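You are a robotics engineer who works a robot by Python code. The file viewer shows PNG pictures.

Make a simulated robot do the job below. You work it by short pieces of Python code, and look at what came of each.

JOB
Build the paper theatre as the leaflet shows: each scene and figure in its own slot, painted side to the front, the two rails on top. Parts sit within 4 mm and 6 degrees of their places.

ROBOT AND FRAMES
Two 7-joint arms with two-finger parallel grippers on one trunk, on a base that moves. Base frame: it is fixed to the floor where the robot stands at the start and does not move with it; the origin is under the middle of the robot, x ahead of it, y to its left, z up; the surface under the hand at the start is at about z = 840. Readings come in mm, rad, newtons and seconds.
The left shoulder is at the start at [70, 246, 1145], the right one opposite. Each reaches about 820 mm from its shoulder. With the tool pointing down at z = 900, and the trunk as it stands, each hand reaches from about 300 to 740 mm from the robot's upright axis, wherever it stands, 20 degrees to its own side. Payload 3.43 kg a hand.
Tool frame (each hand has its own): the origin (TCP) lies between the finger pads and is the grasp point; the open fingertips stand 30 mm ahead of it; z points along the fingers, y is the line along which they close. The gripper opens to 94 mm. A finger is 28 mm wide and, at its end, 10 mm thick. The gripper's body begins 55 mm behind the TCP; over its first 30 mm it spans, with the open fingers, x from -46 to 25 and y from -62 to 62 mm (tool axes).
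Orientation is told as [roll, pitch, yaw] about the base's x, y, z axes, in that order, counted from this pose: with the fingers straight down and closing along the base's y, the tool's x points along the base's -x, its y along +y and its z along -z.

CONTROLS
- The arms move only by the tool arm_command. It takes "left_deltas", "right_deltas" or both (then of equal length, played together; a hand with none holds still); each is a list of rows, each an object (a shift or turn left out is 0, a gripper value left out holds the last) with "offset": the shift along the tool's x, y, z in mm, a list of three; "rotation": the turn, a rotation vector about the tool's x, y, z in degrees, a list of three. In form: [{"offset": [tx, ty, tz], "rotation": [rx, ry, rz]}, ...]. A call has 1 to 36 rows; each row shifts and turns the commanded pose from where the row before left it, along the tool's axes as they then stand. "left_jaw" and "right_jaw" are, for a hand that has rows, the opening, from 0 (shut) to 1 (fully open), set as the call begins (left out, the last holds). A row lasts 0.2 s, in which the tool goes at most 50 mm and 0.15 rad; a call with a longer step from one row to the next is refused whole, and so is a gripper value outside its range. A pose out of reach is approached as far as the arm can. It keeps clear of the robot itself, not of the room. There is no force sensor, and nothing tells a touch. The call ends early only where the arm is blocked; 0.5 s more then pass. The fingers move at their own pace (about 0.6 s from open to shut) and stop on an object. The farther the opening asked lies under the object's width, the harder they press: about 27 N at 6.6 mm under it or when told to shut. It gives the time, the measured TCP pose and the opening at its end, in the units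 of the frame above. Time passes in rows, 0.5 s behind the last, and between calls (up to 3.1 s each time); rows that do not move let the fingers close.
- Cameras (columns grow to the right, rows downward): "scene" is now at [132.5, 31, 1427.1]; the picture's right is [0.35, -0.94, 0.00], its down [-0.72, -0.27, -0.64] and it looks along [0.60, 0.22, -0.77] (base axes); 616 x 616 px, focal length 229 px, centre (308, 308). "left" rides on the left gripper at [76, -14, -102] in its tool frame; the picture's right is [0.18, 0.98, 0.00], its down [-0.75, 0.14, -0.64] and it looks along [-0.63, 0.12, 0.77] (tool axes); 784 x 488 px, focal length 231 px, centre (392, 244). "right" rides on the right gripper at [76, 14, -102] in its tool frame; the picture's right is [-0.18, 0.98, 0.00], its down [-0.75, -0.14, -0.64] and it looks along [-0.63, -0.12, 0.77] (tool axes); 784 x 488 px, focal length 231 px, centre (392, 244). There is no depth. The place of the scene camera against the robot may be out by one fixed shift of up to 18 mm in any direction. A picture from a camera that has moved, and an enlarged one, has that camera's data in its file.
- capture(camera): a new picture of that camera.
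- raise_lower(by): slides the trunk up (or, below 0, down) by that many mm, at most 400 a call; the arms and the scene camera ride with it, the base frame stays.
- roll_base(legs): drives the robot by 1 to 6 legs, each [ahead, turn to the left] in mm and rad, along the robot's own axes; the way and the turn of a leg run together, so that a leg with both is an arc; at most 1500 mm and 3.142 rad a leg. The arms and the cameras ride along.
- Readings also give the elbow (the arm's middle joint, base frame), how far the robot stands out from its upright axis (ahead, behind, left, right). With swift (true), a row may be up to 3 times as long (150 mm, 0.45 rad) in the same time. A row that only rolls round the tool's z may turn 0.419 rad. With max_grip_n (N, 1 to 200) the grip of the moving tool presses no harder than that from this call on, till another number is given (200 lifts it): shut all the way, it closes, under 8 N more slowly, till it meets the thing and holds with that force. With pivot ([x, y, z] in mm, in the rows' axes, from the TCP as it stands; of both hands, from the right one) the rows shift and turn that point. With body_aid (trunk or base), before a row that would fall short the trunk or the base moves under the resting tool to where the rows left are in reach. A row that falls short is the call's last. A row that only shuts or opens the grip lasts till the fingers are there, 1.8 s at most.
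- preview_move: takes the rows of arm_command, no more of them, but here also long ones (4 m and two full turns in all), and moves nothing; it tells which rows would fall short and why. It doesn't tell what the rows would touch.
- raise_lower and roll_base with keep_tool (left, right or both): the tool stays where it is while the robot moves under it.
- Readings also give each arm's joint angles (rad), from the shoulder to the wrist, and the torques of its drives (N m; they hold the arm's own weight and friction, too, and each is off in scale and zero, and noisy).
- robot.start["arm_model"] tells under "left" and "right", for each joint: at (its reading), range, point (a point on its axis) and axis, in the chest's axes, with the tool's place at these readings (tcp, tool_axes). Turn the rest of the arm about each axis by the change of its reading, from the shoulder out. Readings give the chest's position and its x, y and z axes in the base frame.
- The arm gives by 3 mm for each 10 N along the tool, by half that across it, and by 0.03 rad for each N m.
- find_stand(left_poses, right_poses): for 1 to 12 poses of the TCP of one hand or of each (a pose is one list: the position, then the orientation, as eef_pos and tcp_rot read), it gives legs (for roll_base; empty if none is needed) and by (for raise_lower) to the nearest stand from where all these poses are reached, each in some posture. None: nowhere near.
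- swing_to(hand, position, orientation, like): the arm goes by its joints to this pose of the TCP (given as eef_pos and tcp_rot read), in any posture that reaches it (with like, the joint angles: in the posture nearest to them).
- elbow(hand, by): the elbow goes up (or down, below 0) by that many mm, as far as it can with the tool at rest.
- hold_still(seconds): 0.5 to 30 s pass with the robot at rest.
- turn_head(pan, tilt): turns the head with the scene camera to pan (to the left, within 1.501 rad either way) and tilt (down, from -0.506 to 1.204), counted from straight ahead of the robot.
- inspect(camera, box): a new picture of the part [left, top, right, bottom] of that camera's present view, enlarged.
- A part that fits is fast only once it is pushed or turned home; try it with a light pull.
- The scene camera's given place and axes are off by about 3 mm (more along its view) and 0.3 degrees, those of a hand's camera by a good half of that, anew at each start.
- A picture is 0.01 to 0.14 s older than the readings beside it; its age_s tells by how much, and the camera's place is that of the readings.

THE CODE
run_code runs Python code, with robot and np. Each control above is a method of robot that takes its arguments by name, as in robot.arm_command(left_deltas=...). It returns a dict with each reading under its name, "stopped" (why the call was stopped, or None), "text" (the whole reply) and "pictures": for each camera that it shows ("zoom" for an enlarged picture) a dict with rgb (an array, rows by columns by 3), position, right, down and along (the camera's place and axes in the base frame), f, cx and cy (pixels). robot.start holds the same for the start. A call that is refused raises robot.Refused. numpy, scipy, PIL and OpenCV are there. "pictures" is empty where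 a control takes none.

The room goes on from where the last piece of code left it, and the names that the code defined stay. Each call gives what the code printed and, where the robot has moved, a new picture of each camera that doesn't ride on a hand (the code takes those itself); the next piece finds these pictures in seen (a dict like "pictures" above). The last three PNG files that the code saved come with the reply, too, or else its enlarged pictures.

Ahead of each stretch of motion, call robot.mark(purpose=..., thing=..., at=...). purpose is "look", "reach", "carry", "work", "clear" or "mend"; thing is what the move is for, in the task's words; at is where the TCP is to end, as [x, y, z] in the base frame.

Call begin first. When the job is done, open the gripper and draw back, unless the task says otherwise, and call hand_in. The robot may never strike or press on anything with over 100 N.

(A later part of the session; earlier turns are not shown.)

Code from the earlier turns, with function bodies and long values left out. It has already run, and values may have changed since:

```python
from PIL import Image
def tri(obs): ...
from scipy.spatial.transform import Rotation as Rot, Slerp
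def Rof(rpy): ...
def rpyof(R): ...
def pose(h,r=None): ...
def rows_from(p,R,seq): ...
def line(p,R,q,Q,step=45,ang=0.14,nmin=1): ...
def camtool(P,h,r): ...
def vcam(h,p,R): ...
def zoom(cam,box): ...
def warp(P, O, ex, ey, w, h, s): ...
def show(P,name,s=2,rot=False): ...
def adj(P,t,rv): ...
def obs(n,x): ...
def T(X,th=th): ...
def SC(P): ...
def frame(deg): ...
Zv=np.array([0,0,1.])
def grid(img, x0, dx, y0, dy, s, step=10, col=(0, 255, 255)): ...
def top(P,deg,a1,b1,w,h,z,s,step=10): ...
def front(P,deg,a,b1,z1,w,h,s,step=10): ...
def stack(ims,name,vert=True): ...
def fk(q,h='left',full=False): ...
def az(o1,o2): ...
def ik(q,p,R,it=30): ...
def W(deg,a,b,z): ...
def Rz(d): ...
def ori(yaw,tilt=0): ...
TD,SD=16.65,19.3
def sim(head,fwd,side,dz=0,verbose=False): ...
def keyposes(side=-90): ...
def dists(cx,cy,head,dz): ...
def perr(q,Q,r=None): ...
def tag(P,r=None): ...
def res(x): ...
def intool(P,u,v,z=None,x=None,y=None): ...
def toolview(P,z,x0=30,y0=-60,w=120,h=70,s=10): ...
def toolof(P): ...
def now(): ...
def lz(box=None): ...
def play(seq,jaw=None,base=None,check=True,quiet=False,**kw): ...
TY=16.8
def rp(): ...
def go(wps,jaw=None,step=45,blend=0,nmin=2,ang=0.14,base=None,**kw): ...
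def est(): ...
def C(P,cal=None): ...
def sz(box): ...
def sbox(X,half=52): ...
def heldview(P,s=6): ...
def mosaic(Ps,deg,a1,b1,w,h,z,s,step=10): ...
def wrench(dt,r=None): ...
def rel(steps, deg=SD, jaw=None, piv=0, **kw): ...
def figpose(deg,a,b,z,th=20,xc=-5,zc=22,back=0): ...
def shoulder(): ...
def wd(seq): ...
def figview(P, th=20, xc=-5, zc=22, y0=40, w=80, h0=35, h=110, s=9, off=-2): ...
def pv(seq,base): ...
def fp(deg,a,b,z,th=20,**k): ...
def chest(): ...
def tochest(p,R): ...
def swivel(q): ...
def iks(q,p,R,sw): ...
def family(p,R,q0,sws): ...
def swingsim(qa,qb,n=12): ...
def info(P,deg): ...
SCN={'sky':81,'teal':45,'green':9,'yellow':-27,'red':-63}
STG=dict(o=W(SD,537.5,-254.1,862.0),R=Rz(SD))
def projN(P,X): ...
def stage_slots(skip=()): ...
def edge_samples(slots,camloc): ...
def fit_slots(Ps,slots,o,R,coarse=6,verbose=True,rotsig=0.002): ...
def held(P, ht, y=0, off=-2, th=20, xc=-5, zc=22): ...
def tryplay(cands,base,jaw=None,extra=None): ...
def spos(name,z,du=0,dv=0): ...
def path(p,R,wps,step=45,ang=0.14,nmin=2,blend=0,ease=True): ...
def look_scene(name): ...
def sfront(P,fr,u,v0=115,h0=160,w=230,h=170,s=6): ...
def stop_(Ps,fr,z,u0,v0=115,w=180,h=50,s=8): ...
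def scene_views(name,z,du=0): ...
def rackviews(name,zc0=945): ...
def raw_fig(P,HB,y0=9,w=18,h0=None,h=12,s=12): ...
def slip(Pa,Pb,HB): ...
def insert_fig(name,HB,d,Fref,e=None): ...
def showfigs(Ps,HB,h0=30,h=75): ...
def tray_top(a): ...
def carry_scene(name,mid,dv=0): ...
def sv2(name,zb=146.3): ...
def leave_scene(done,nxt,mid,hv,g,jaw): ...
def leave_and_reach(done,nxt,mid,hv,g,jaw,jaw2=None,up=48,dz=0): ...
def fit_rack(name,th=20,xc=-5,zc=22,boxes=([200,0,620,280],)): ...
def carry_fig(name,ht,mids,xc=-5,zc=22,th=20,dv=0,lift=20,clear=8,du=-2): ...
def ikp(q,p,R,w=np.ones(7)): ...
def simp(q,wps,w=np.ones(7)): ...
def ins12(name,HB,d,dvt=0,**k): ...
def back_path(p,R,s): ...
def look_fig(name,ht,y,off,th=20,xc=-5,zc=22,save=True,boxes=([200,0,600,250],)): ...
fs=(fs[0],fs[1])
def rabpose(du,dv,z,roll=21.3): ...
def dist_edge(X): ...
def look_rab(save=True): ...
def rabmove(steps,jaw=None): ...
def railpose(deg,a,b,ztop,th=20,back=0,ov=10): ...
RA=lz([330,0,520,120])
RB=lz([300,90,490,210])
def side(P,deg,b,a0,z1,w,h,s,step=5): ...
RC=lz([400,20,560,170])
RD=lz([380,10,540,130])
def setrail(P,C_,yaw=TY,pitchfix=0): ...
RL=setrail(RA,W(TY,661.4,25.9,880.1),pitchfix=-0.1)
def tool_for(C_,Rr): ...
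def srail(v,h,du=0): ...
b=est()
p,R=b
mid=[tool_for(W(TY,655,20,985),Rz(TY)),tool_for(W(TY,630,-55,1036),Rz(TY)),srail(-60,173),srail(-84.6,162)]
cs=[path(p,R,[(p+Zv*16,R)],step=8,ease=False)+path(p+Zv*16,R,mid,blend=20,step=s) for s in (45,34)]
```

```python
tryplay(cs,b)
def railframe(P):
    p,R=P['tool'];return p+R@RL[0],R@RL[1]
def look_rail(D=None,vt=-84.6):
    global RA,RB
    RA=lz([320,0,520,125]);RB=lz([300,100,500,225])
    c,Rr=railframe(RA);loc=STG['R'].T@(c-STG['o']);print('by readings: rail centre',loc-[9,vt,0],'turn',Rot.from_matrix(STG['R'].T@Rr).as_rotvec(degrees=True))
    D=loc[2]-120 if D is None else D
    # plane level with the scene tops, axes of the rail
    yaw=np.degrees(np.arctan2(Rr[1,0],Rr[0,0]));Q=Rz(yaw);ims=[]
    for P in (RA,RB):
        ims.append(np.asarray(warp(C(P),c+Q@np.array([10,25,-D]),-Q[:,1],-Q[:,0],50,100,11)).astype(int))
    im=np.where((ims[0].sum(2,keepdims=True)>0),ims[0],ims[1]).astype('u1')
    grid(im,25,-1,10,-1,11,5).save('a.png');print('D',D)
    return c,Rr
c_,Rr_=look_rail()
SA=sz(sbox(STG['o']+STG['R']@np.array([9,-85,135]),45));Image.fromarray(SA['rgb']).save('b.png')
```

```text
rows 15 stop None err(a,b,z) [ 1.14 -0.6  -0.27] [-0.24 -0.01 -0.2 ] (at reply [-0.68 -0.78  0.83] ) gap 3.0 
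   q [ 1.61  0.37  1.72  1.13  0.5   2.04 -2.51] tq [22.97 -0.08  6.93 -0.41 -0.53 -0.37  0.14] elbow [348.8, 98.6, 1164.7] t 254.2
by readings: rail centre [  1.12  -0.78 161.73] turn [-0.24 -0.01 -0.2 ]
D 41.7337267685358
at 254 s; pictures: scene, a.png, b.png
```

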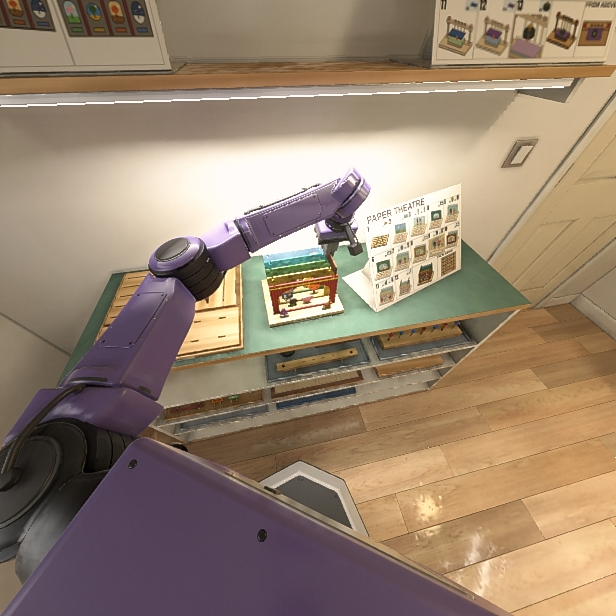

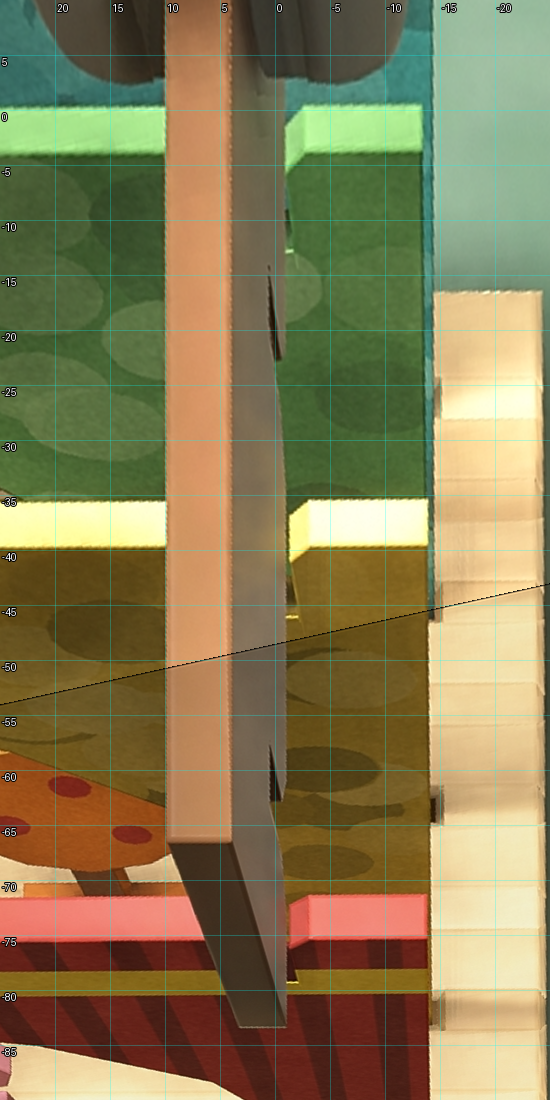

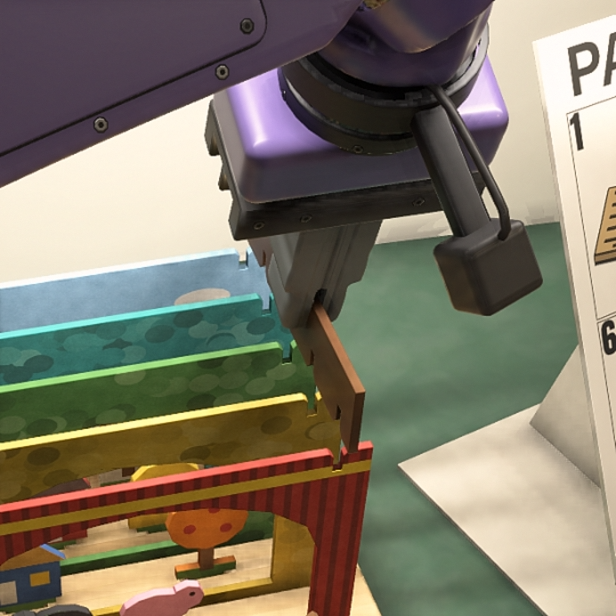

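```python
rel([(-0.9,1.15,-4.2),(-0.05,0.05,-4.2)],check=False)
c_,Rr_=look_rail()
RS=lz([370,20,480,170]);RS['rgb']=np.clip(RS['rgb'].astype(float)*1.3,0,255).astype('u1')
c,Rr=railframe(RS)
grid(warp(C(RS),c+Rr@np.array([-95,-2.1,8]),Rr[:,0],-Rr[:,2],80,50,14),-95,1,8,-1,14,5).save('b.png')
```

```text
rows 2 stop None err(a,b,z) [ 0.46  0.   -0.68] [ 0.15  0.07 -0.08] (at reply [-2.25  0.01 -0.55] ) gap 3.0 
   q [ 1.59  0.38  1.74  1.15  0.48  2.04 -2.5 ] tq [23.2   0.16  7.02 -0.29 -0.41 -0.35  0.04] elbow [346.7, 99.1, 1154.1] t 255.1
by readings: rail centre [ -0.31   0.37 153.16] turn [-0.    0.09 -0.34]
D 33.161006340945846
at 255 s; pictures: scene, a.png, b.png
```

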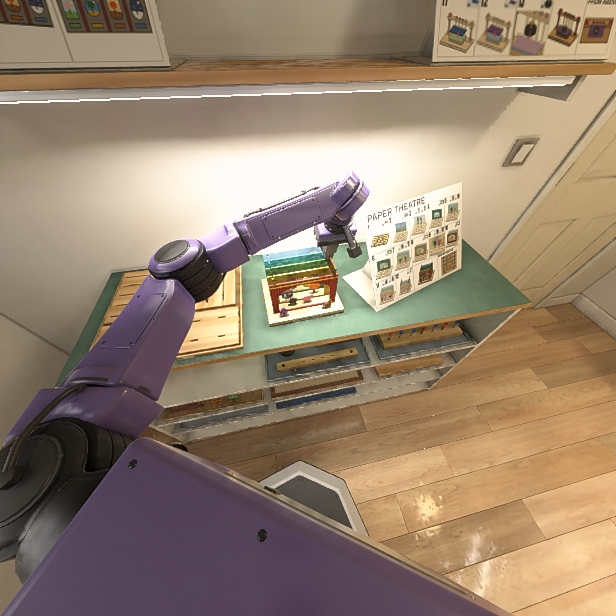

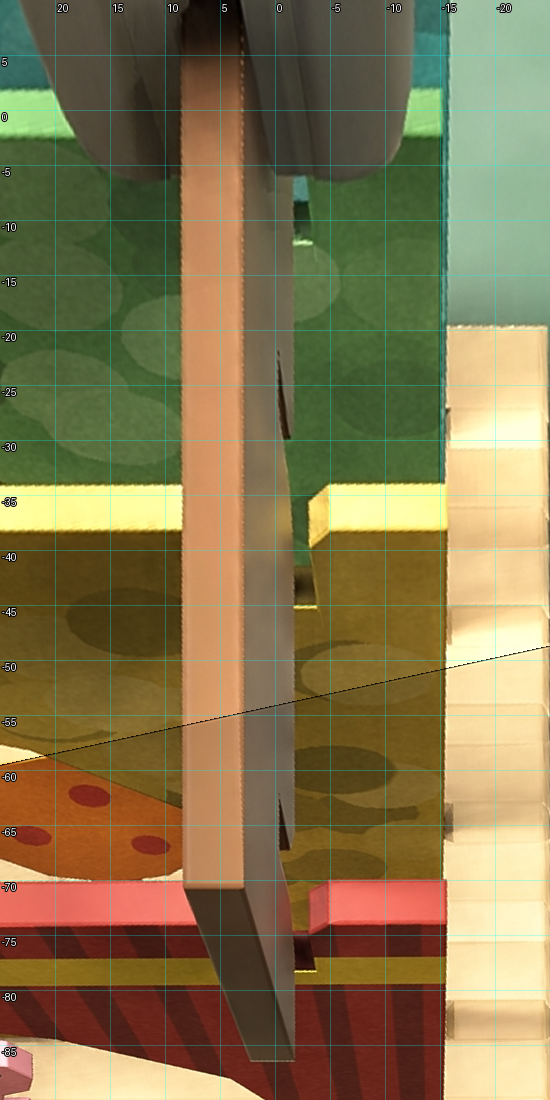

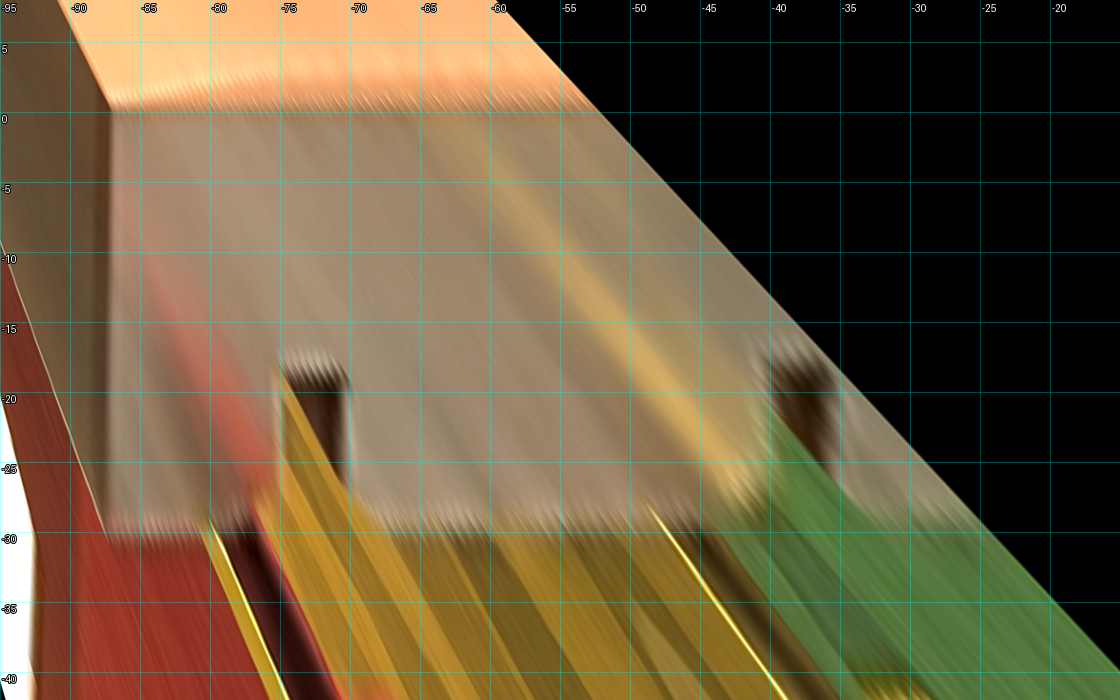

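```python
rel([(0.1,-0.3,-2.6),(0,0,-4),(0,0,-3.6)],check=False)
c_,Rr_=look_rail()
SA=sz(sbox(STG['o']+STG['R']@np.array([9,-85,125]),45));Image.fromarray(SA['rgb']).save('b.png')
```

```text
rows 3 stop None err(a,b,z) [ 2.14 -0.66  0.08] [-0.03 -0.01 -0.12] (at reply [ 0.35 -0.28  0.17] ) gap 3.0 
   q [ 1.57  0.38  1.74  1.15  0.48  2.02 -2.49] tq [22.99 -0.24  6.86 -0.45 -0.55 -0.36  0.13] elbow [349.2, 104.7, 1152.6] t 256.3
by readings: rail centre [  0.57  -0.67 143.12] turn [-0.06  0.06 -0.44]
D 23.11772804196562
at 256 s; pictures: scene, a.png, b.png
```

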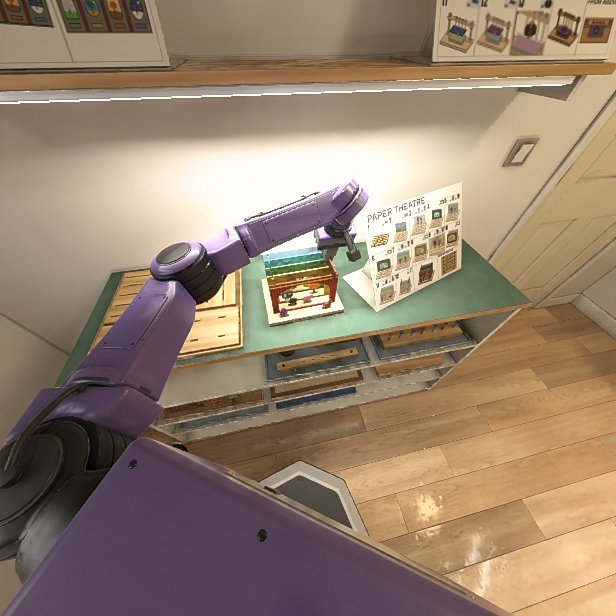

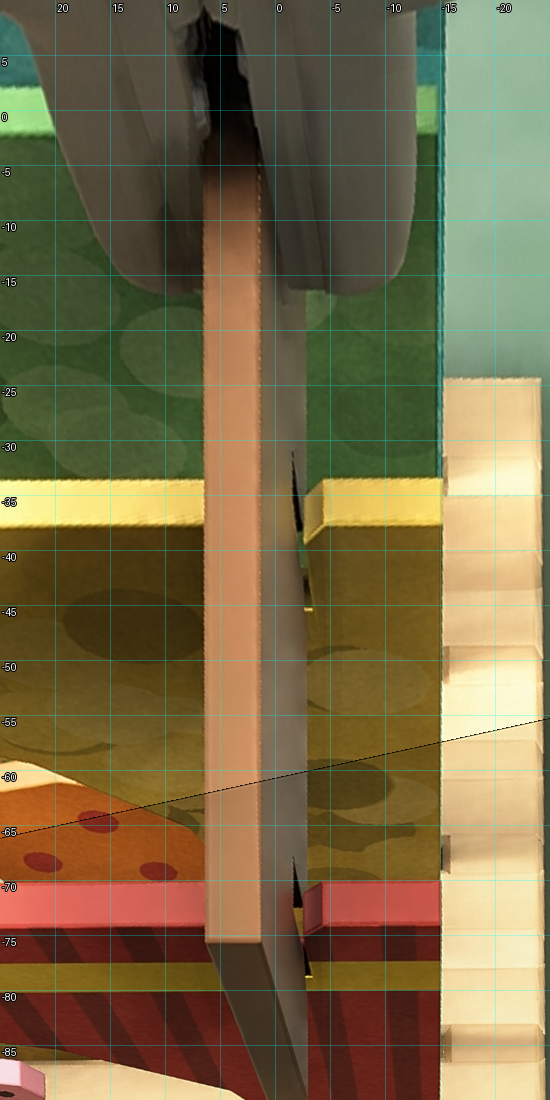

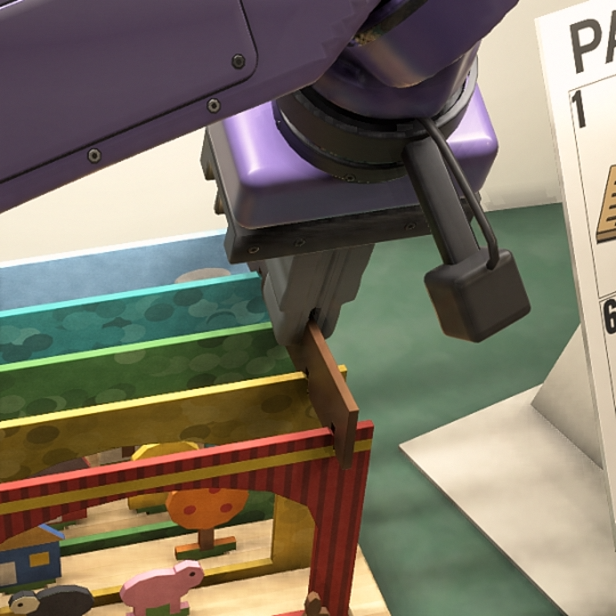

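```python
rel([(0,0,-2.2),(0,0,-2.2),(0,0,-2.1)],check=False)
c_,Rr_=look_rail()
SA=sz(sbox(STG['o']+STG['R']@np.array([9,-85,125]),45));Image.fromarray(SA['rgb']).save('b.png')
```

```text
rows 3 stop None err(a,b,z) [-0.92  0.46  2.48] [-0.15 -0.25  0.14] (at reply [-1.59 -0.32  2.14] ) gap 3.0 
   q [ 1.57  0.38  1.74  1.16  0.48  2.01 -2.48] tq [20.77 -0.02  5.88 -0.22 -0.15  0.02  0.14] elbow [349.5, 105.8, 1148.7] t 257.2
by readings: rail centre [ -1.15   0.05 139.23] turn [-0.22 -0.18 -0.24]
D 19.231995121909335
at 257 s; pictures: scene, a.png, b.png
```

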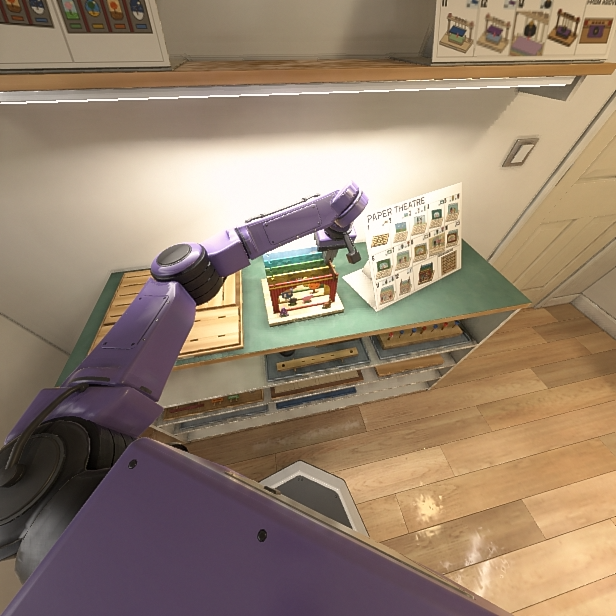

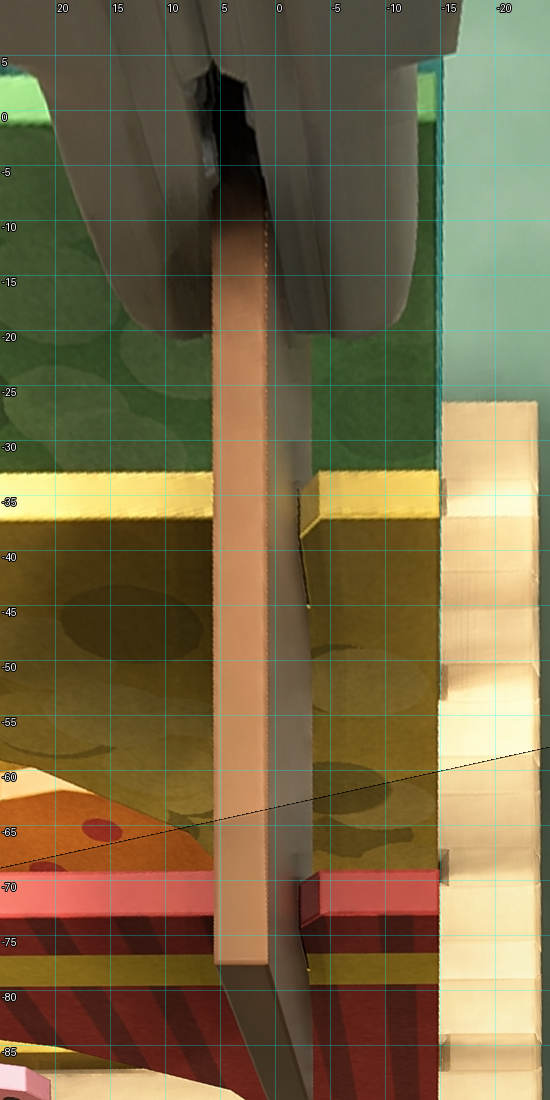

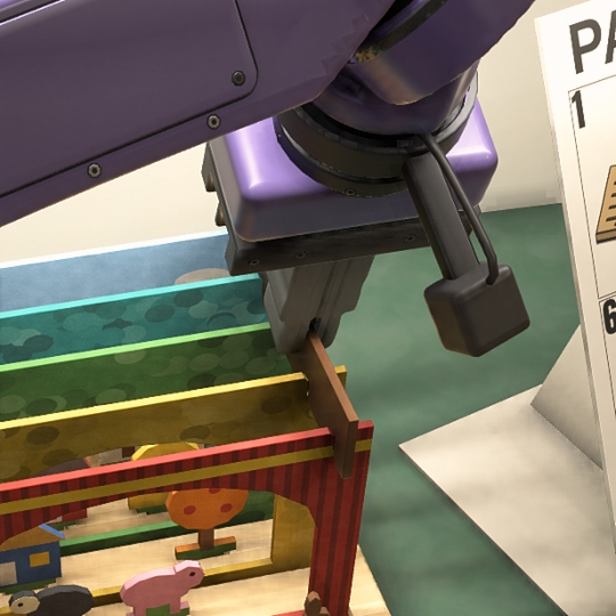

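```python
rel([(1.0,0.1,0.5),(0.1,0,-1.2),(0,0,-1.3)],check=False)
c_,Rr_=look_rail()
```

```text
rows 3 stop None err(a,b,z) [0.42 0.22 0.44] [ 0.05 -0.03  0.07] (at reply [-1.69 -0.01  0.73] ) gap 3.0 
   q [ 1.56  0.39  1.74  1.16  0.48  2.   -2.47] tq [18.49  1.05  5.4  -0.65  0.07  0.71  0.22] elbow [349.5, 105.8, 1148.7] t 258.3
by readings: rail centre [  0.79   0.7  135.97] turn [-0.2   0.07 -0.12]
D 15.97361858186207
at 259 s; pictures: scene, a.png
```

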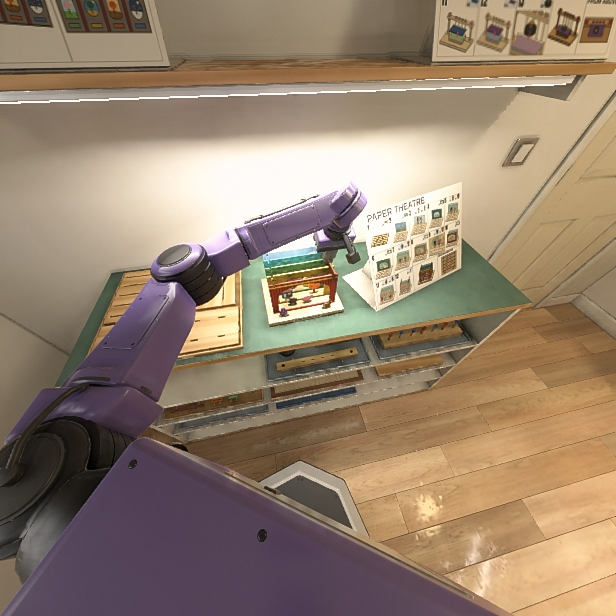

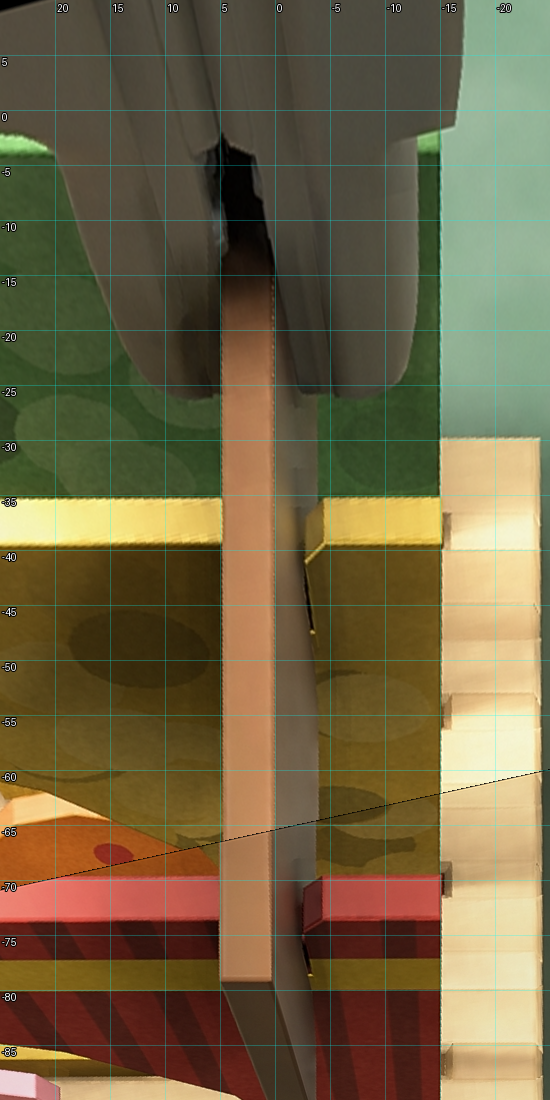

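```python
def scene_tops(vc=90,hw=20,s=9,name='a.png'):
    o,Rs=fs
    SA=sz(sbox(o+Rs@np.array([9,vc,120]),28));SB=sz(sbox(o+Rs@np.array([-50,vc,120]),22));SC_=sz(sbox(o+Rs@np.array([65,vc,120]),22))
    out=[]
    for n,u in SCN.items():
        P=SB if u<-10 else SC_ if u>20 else SA
        im=warp(C(P),o+Rs@np.array([u+7,vc+hw,120]),-Rs[:,1],-Rs[:,0],2*hw,14,18)
        out.append(np.asarray(grid(im,vc+hw,-1,7,-1,18,5)))
    Image.fromarray(np.vstack(out)).save(name)
scene_tops(90,18,name='a.png')
c,Rr=railframe(RA);RW=lz([380,150,620,300])
im=warp(C(RW),c+Rr@np.array([90,70,-18.3]),-Rr[:,1],-Rr[:,0],70,140,7);grid(im,70,-1,90,-1,7,10).save('b.png')
print(SCN)
```

```text
{'sky': 81, 'teal': 45, 'green': 9, 'yellow': -27, 'red': -63}
at 259 s; pictures: a.png, b.png
```

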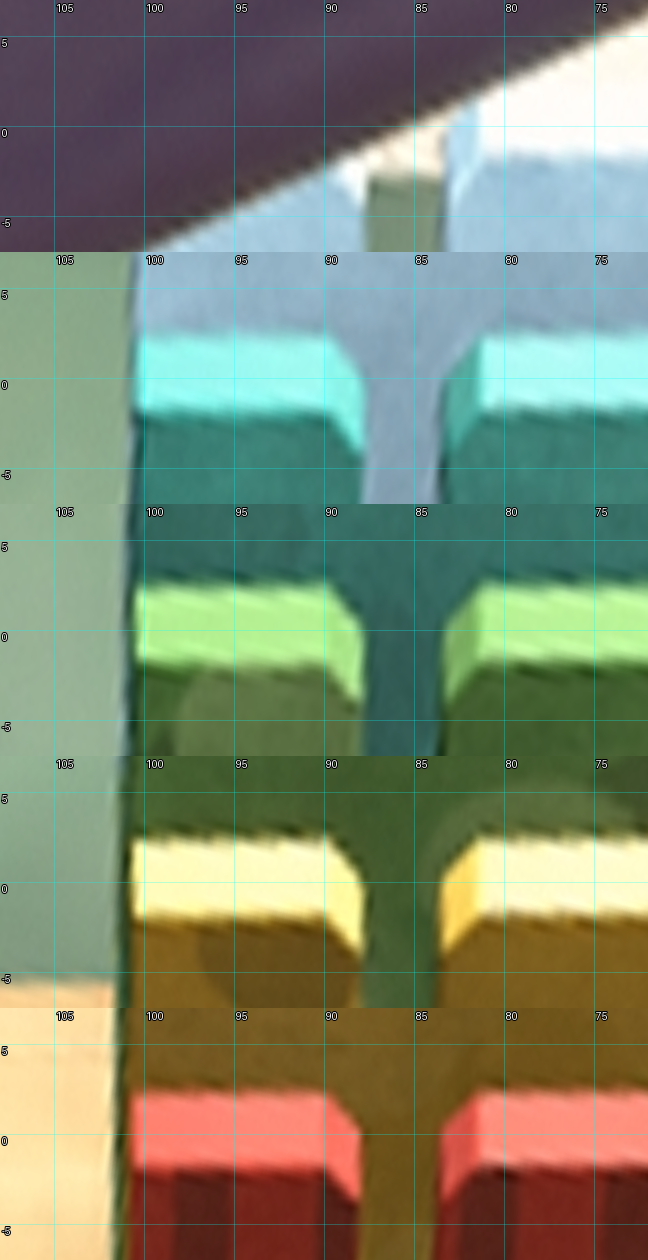

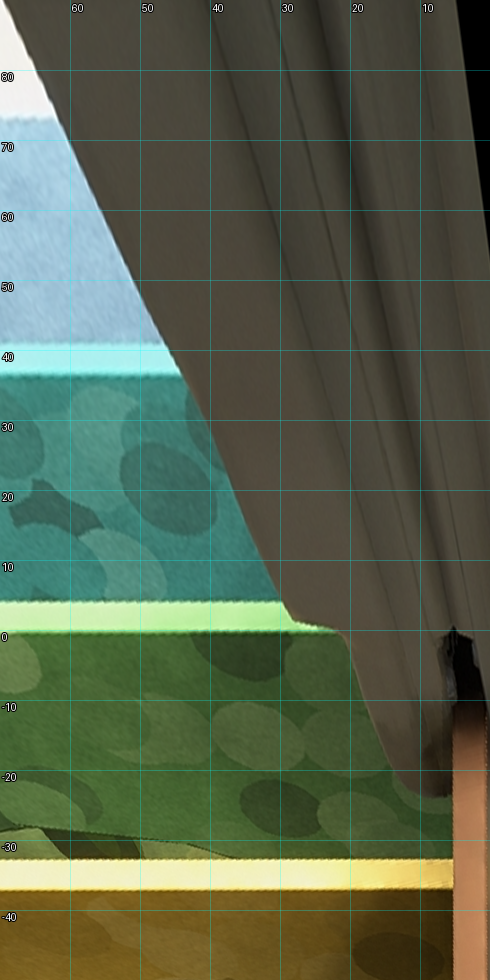

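```python
def look_rail1(D=None,vt=-84.6,name='a.png'):
    P=lz([290,0,560,260]);c,Rr=railframe(P);loc=STG['R'].T@(c-STG['o'])
    print('by readings: rail centre',loc-[9,vt,0],'turn',Rot.from_matrix(STG['R'].T@Rr).as_rotvec(degrees=True))
    D=loc[2]-120 if D is None else D
    yaw=np.degrees(np.arctan2(Rr[1,0],Rr[0,0]));Q=Rz(yaw)
    grid(warp(C(P),c+Q@np.array([48,50,-D]),-Q[:,1],-Q[:,0],72,138,9),50,-1,48,-1,9,5).save(name);print('D',D)
    return P
P=look_rail1()
for X in (RA,RB,RW,P): print(T(X['tool'][0],np.radians(SD)),X.get('age_s'))
SA=sz(sbox(STG['o']+STG['R']@np.array([9,-85,125]),45));Image.fromarray(SA['rgb']).save('b.png')
```

```text
by readings: rail centre [  0.26   0.75 134.35] turn [-0.21  0.21  0.01]
D 14.353832531789976
[ 525.78 -337.57 1015.07] 0.046
[ 525.03 -337.56 1013.79] 0.039
[ 525.29 -337.56 1013.5 ] 0.023
[ 525.29 -337.56 1013.5 ] 0.023
at 259 s; pictures: a.png, b.png
```

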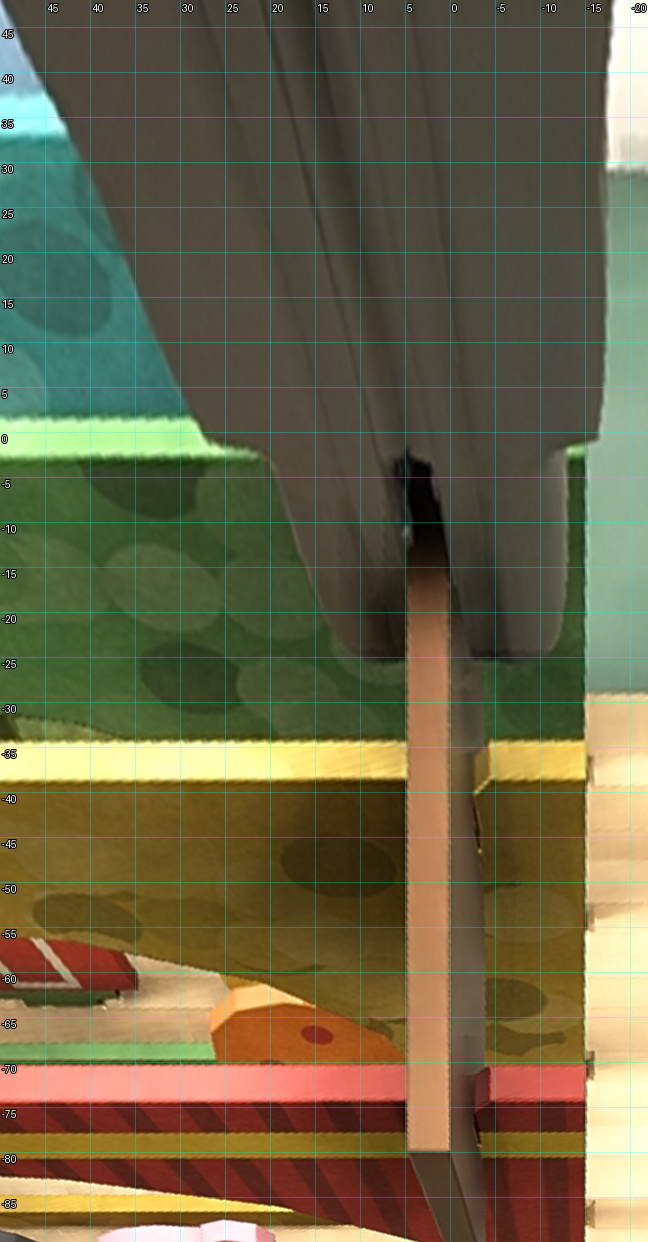

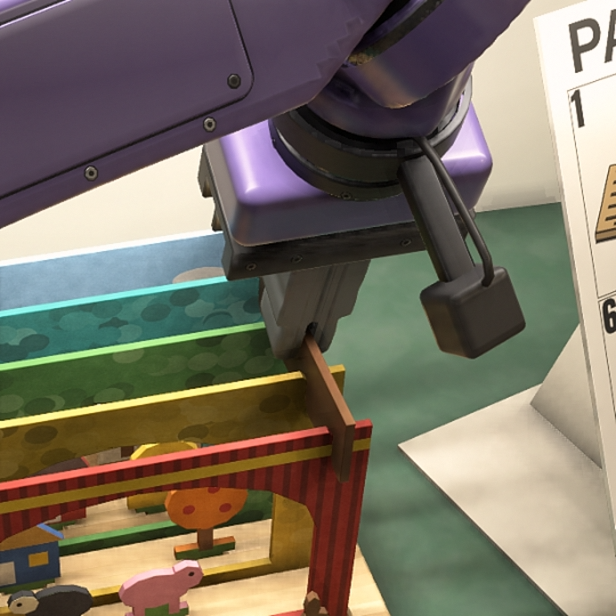

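```python
b=P['tool'];ea,eb=frame(SD)
seq=[(b[0]+Zv*z,b[1]) for z in (-1.5,-3.0,-4.4)]
play(seq,base=b,check=False)
P=look_rail1()
SA=sz(sbox(STG['o']+STG['R']@np.array([9,-85,125]),45));Image.fromarray(SA['rgb']).save('b.png')
```

```text
rows 3 stop None err(a,b,z) [ 0.05 -0.3   0.05] [ 0.11 -0.06 -0.01] (at reply [ 0.41 -1.21 -0.7 ] ) gap 3.0 
   q [ 1.55  0.38  1.74  1.15  0.48  2.   -2.47] tq [22.24  0.03  6.38 -0.18 -0.53 -0.16  0.19] elbow [347.7, 102.7, 1140.8] t 259.5
by readings: rail centre [  0.32   0.47 130.03] turn [-0.1   0.14 -0.01]
D 10.025998338893146
at 260 s; pictures: scene, a.png, b.png
```

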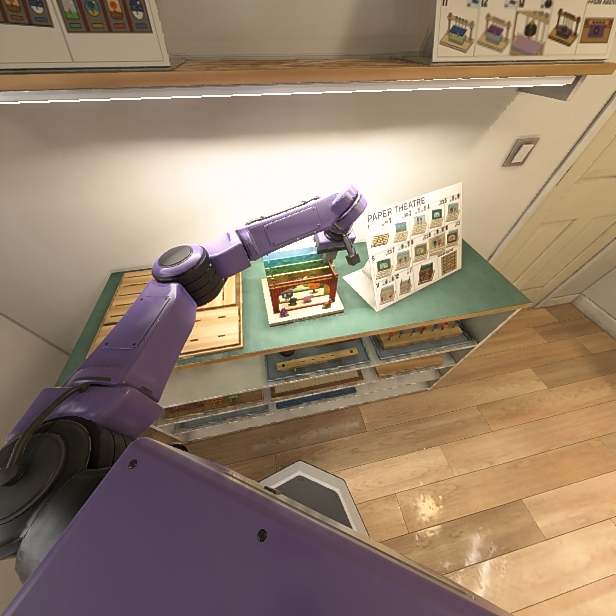

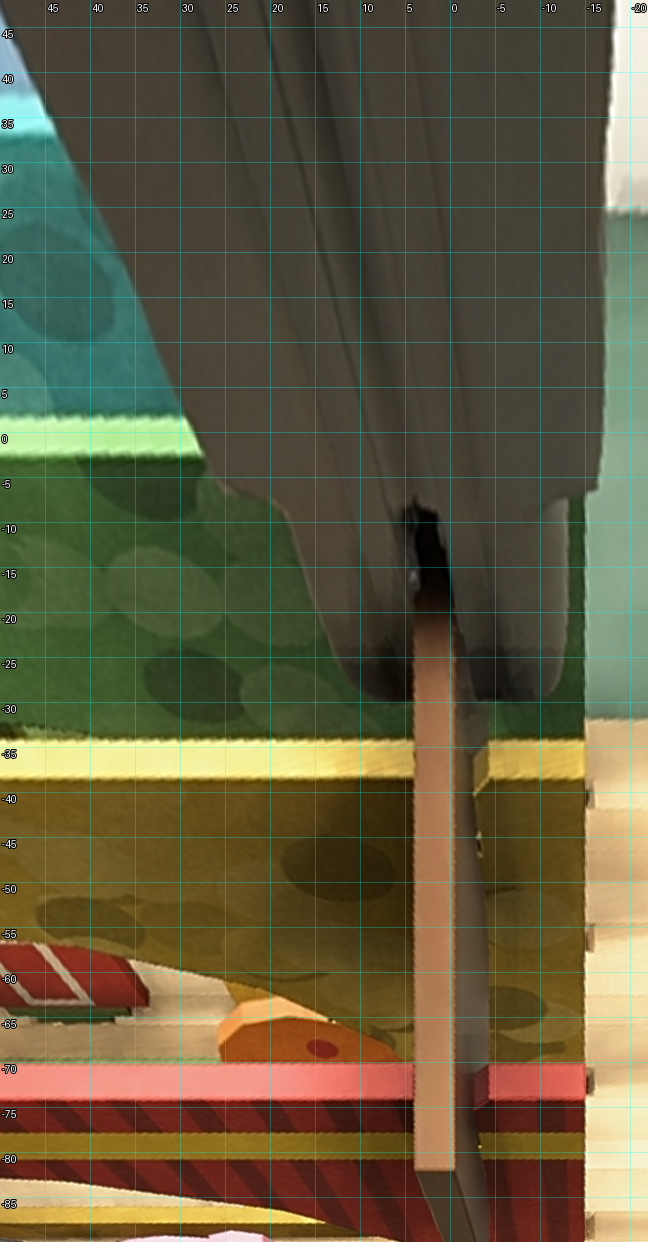

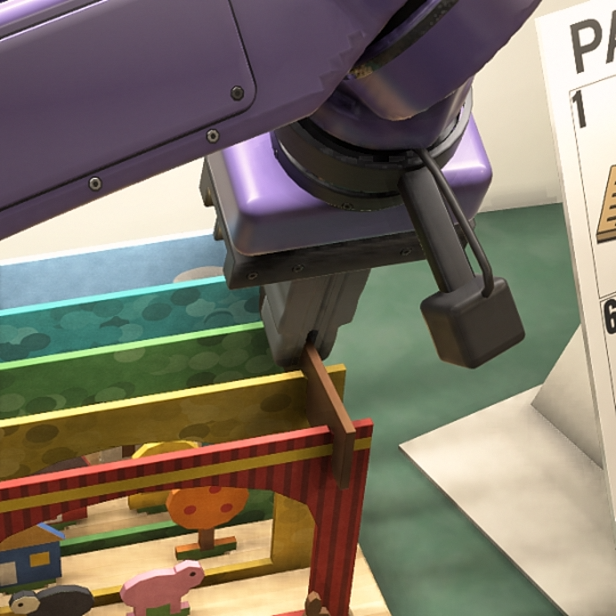

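```python
p,R=est()
robot.mark(purpose='clear',thing='rail',at=list(map(float,p+Zv*36)))
rel([(0,0,-0.5)],jaw=28,check=False)
g=railpose(TY,650,75.9,879,ov=10.5);hv=railpose(TY,650,75.9,879,ov=10.5,back=34)
robot.mark(purpose='reach',thing='rail',at=list(map(float,g[0])))
b=est();p,R=b
mid=[(p+Zv*30-ea*4,R),(W(SD,560,-150,1044),ori(SD,20)),(W(TY,605,-20,1020),ori(TY,20)),(W(TY,618,72,960),ori(TY,20))]
cs=[path(p,R,mid+[hv],blend=18,step=s) for s in (45,34)]
print(np.array([T(x,np.radians(SD)) for x,r_ in cs[0]]).round())
tryplay(cs,b,extra=[g])
RA=lz([250,0,560,170]);RB=lz([270,120,520,290]);info(RA,TY);info(RB,TY)
mosaic([RA,RB],TY,770,110,120,220,879,5.5).save('a.png')
SA=sz(sbox(STG['o']+STG['R']@np.array([0,0,80]),62));Image.fromarray(SA['rgb']).resize((1100,1100),Image.LANCZOS).save('b.png')
```

```text
rows 1 stop None err(a,b,z) [-0.35  0.47  1.31] [-0.   -0.14 -0.08] (at reply [-0.97  0.55  1.52] ) gap 27.8 
   q [ 1.55  0.38  1.73  1.15  0.48  2.   -2.46] tq [22.83  0.43  6.82  0.09 -0.56 -0.17  0.14] elbow [347.7, 102.7, 1140.8] t 260.5
[[ 522. -335. 1034.]
 [ 530. -296. 1041.]
 [ 538. -256. 1042.]
 [ 546. -215. 1043.]
 [ 555. -175. 1043.]
 [ 566. -136. 1041.]
 [ 582.  -98. 1032.]
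 [ 597.  -61. 1023.]
 [ 607.  -26. 1006.]
 [ 614.    9.  984.]
 [ 621.   41.  960.]
 [ 627.   47.  939.]
 [ 630.   48.  931.]
 [ 631.   48.  929.]]
rows 14 stop None err(a,b,z) [ 1.58 -0.06 -0.33] [-0.18  0.22  0.31] (at reply [0.09 0.49 0.86] ) gap 27.8 
   q [ 1.38  1.42  1.68  1.59  0.87  1.48 -2.78] tq [12.83  1.53  8.2  -0.58 -0.35 -0.4   0.13] elbow [206.7, 348.7, 1135.8] t 263.6
tcp [629.69  75.87 928.31] cam [522.62  60.85 998.32] rpy [ -0.2  -19.79  17.18] [ -0.23 -19.71  17.13]
tcp [629.69  75.87 928.31] cam [522.62  60.85 998.32] rpy [ -0.2  -19.79  17.18] [ -0.23 -19.71  17.13]
at 264 s; pictures: scene, a.png, b.png
```

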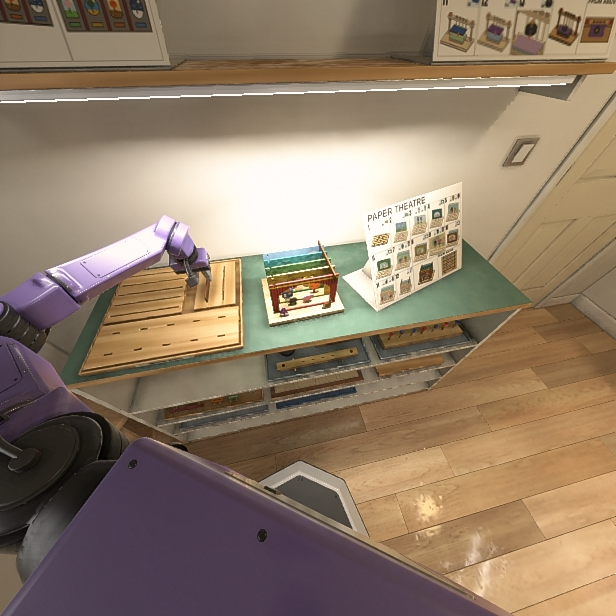

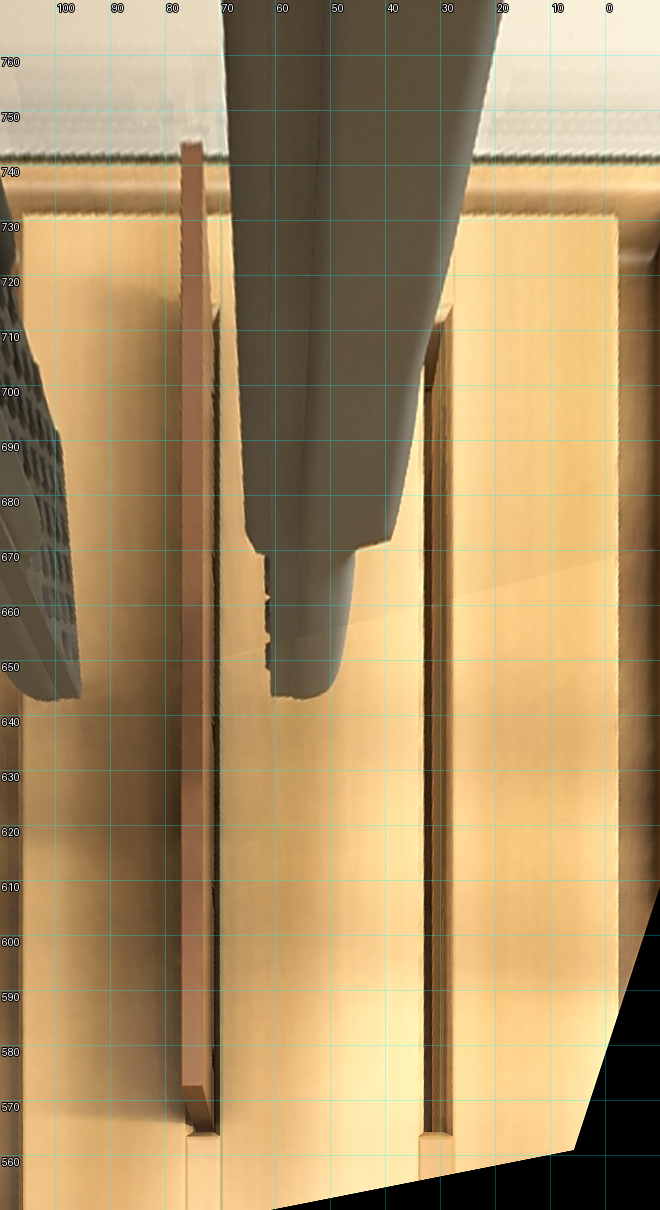

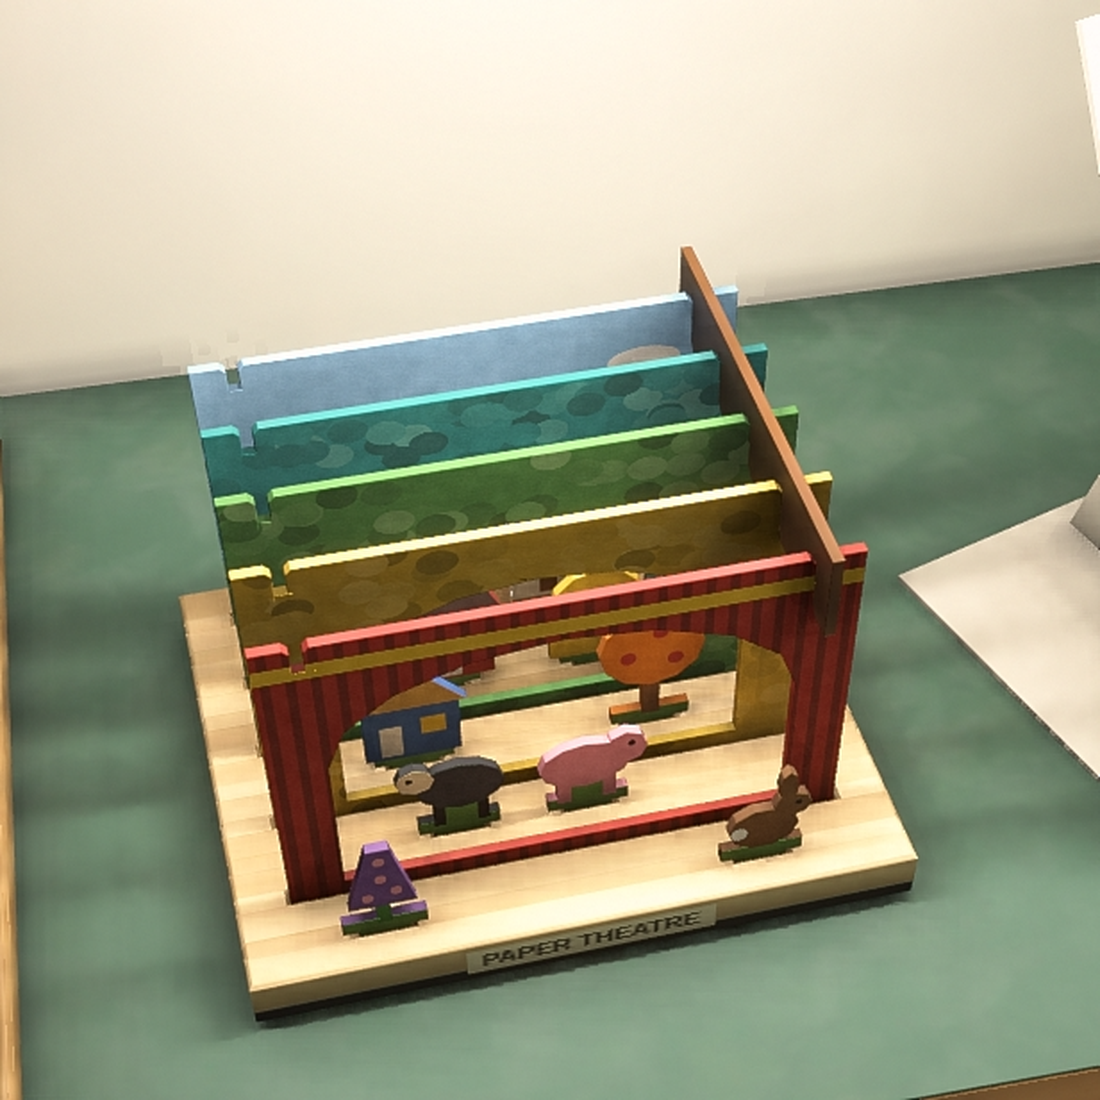

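```python
go([railpose(TY,649.5,75.4,877.6,ov=10.5)],jaw=20,step=14,base=RA['tool'])
RA=lz([290,0,540,180]);info(RA,TY)
mosaic([RA],TY,650,100,90,100,878.5,10).save('a.png')
```

```text
rows 4 stop None err(a,b,z) [ 0.77  0.38 -0.78] [ 0.21 -0.38 -0.14] (at reply [-2.06 -1.27 -0.89] ) gap 19.8 
   q [ 1.24  1.38  1.75  1.53  0.87  1.38 -2.75] tq [13.37  2.94  8.19 -0.58 -0.27 -0.38  0.13] elbow [210.7, 345.3, 1123.8] t 264.9
tcp [640.    75.8  894.51] cam [532.1   61.13 963.31] rpy [  0.24 -20.37  16.58] [  0.11 -20.28  16.5 ]
at 265 s; pictures: scene, a.png
```

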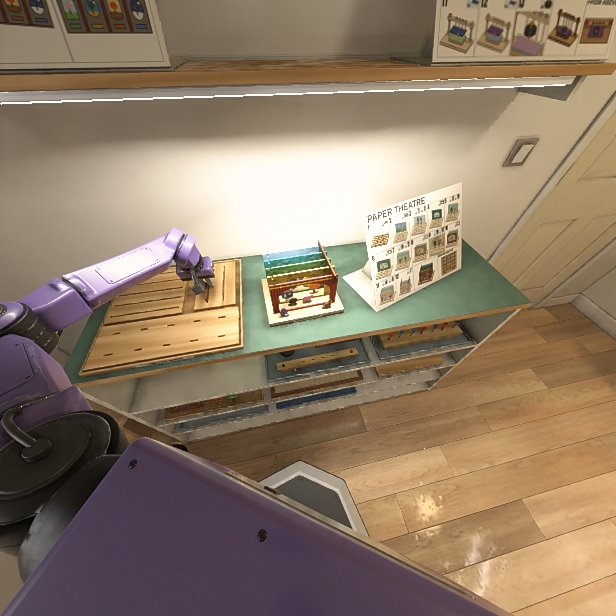

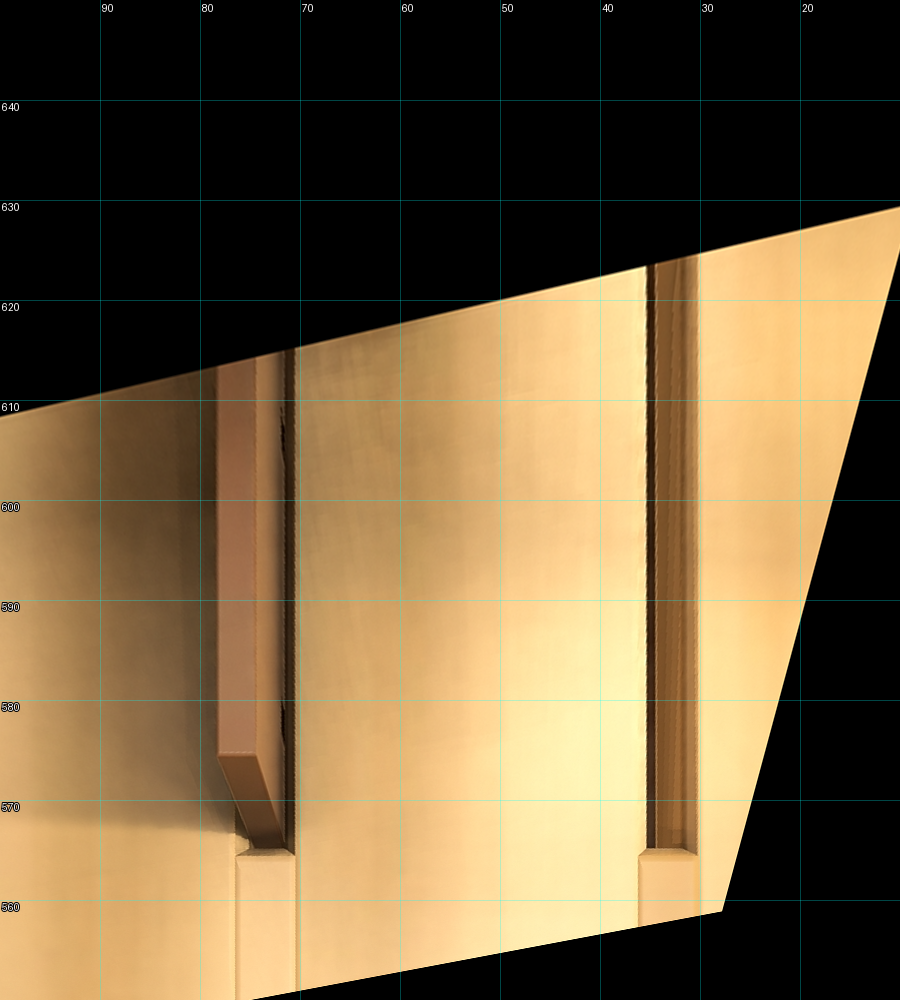

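```python
rel([(0,0.4,0)],deg=TY,jaw=0,check=False)
RA=lz([290,0,540,180]);info(RA,TY)
mosaic([RA],TY,620,90,70,70,878.5,14).save('a.png')
```

```text
rows 1 stop None err(a,b,z) [0.17 0.98 1.18] [0.06 0.05 0.1 ] (at reply [-0.95 -0.43  0.35] ) gap 3.0 
   q [ 1.25  1.38  1.75  1.53  0.87  1.38 -2.75] tq [13.41  4.06  7.78 -0.88 -0.58 -0.29 -0.04] elbow [213.5, 346.4, 1121.2] t 265.9
tcp [638.76  76.32 895.63] cam [530.98  61.57 964.62] rpy [  0.24 -20.28  16.62] [  0.17 -20.34  16.56]
at 266 s; pictures: scene, a.png
```

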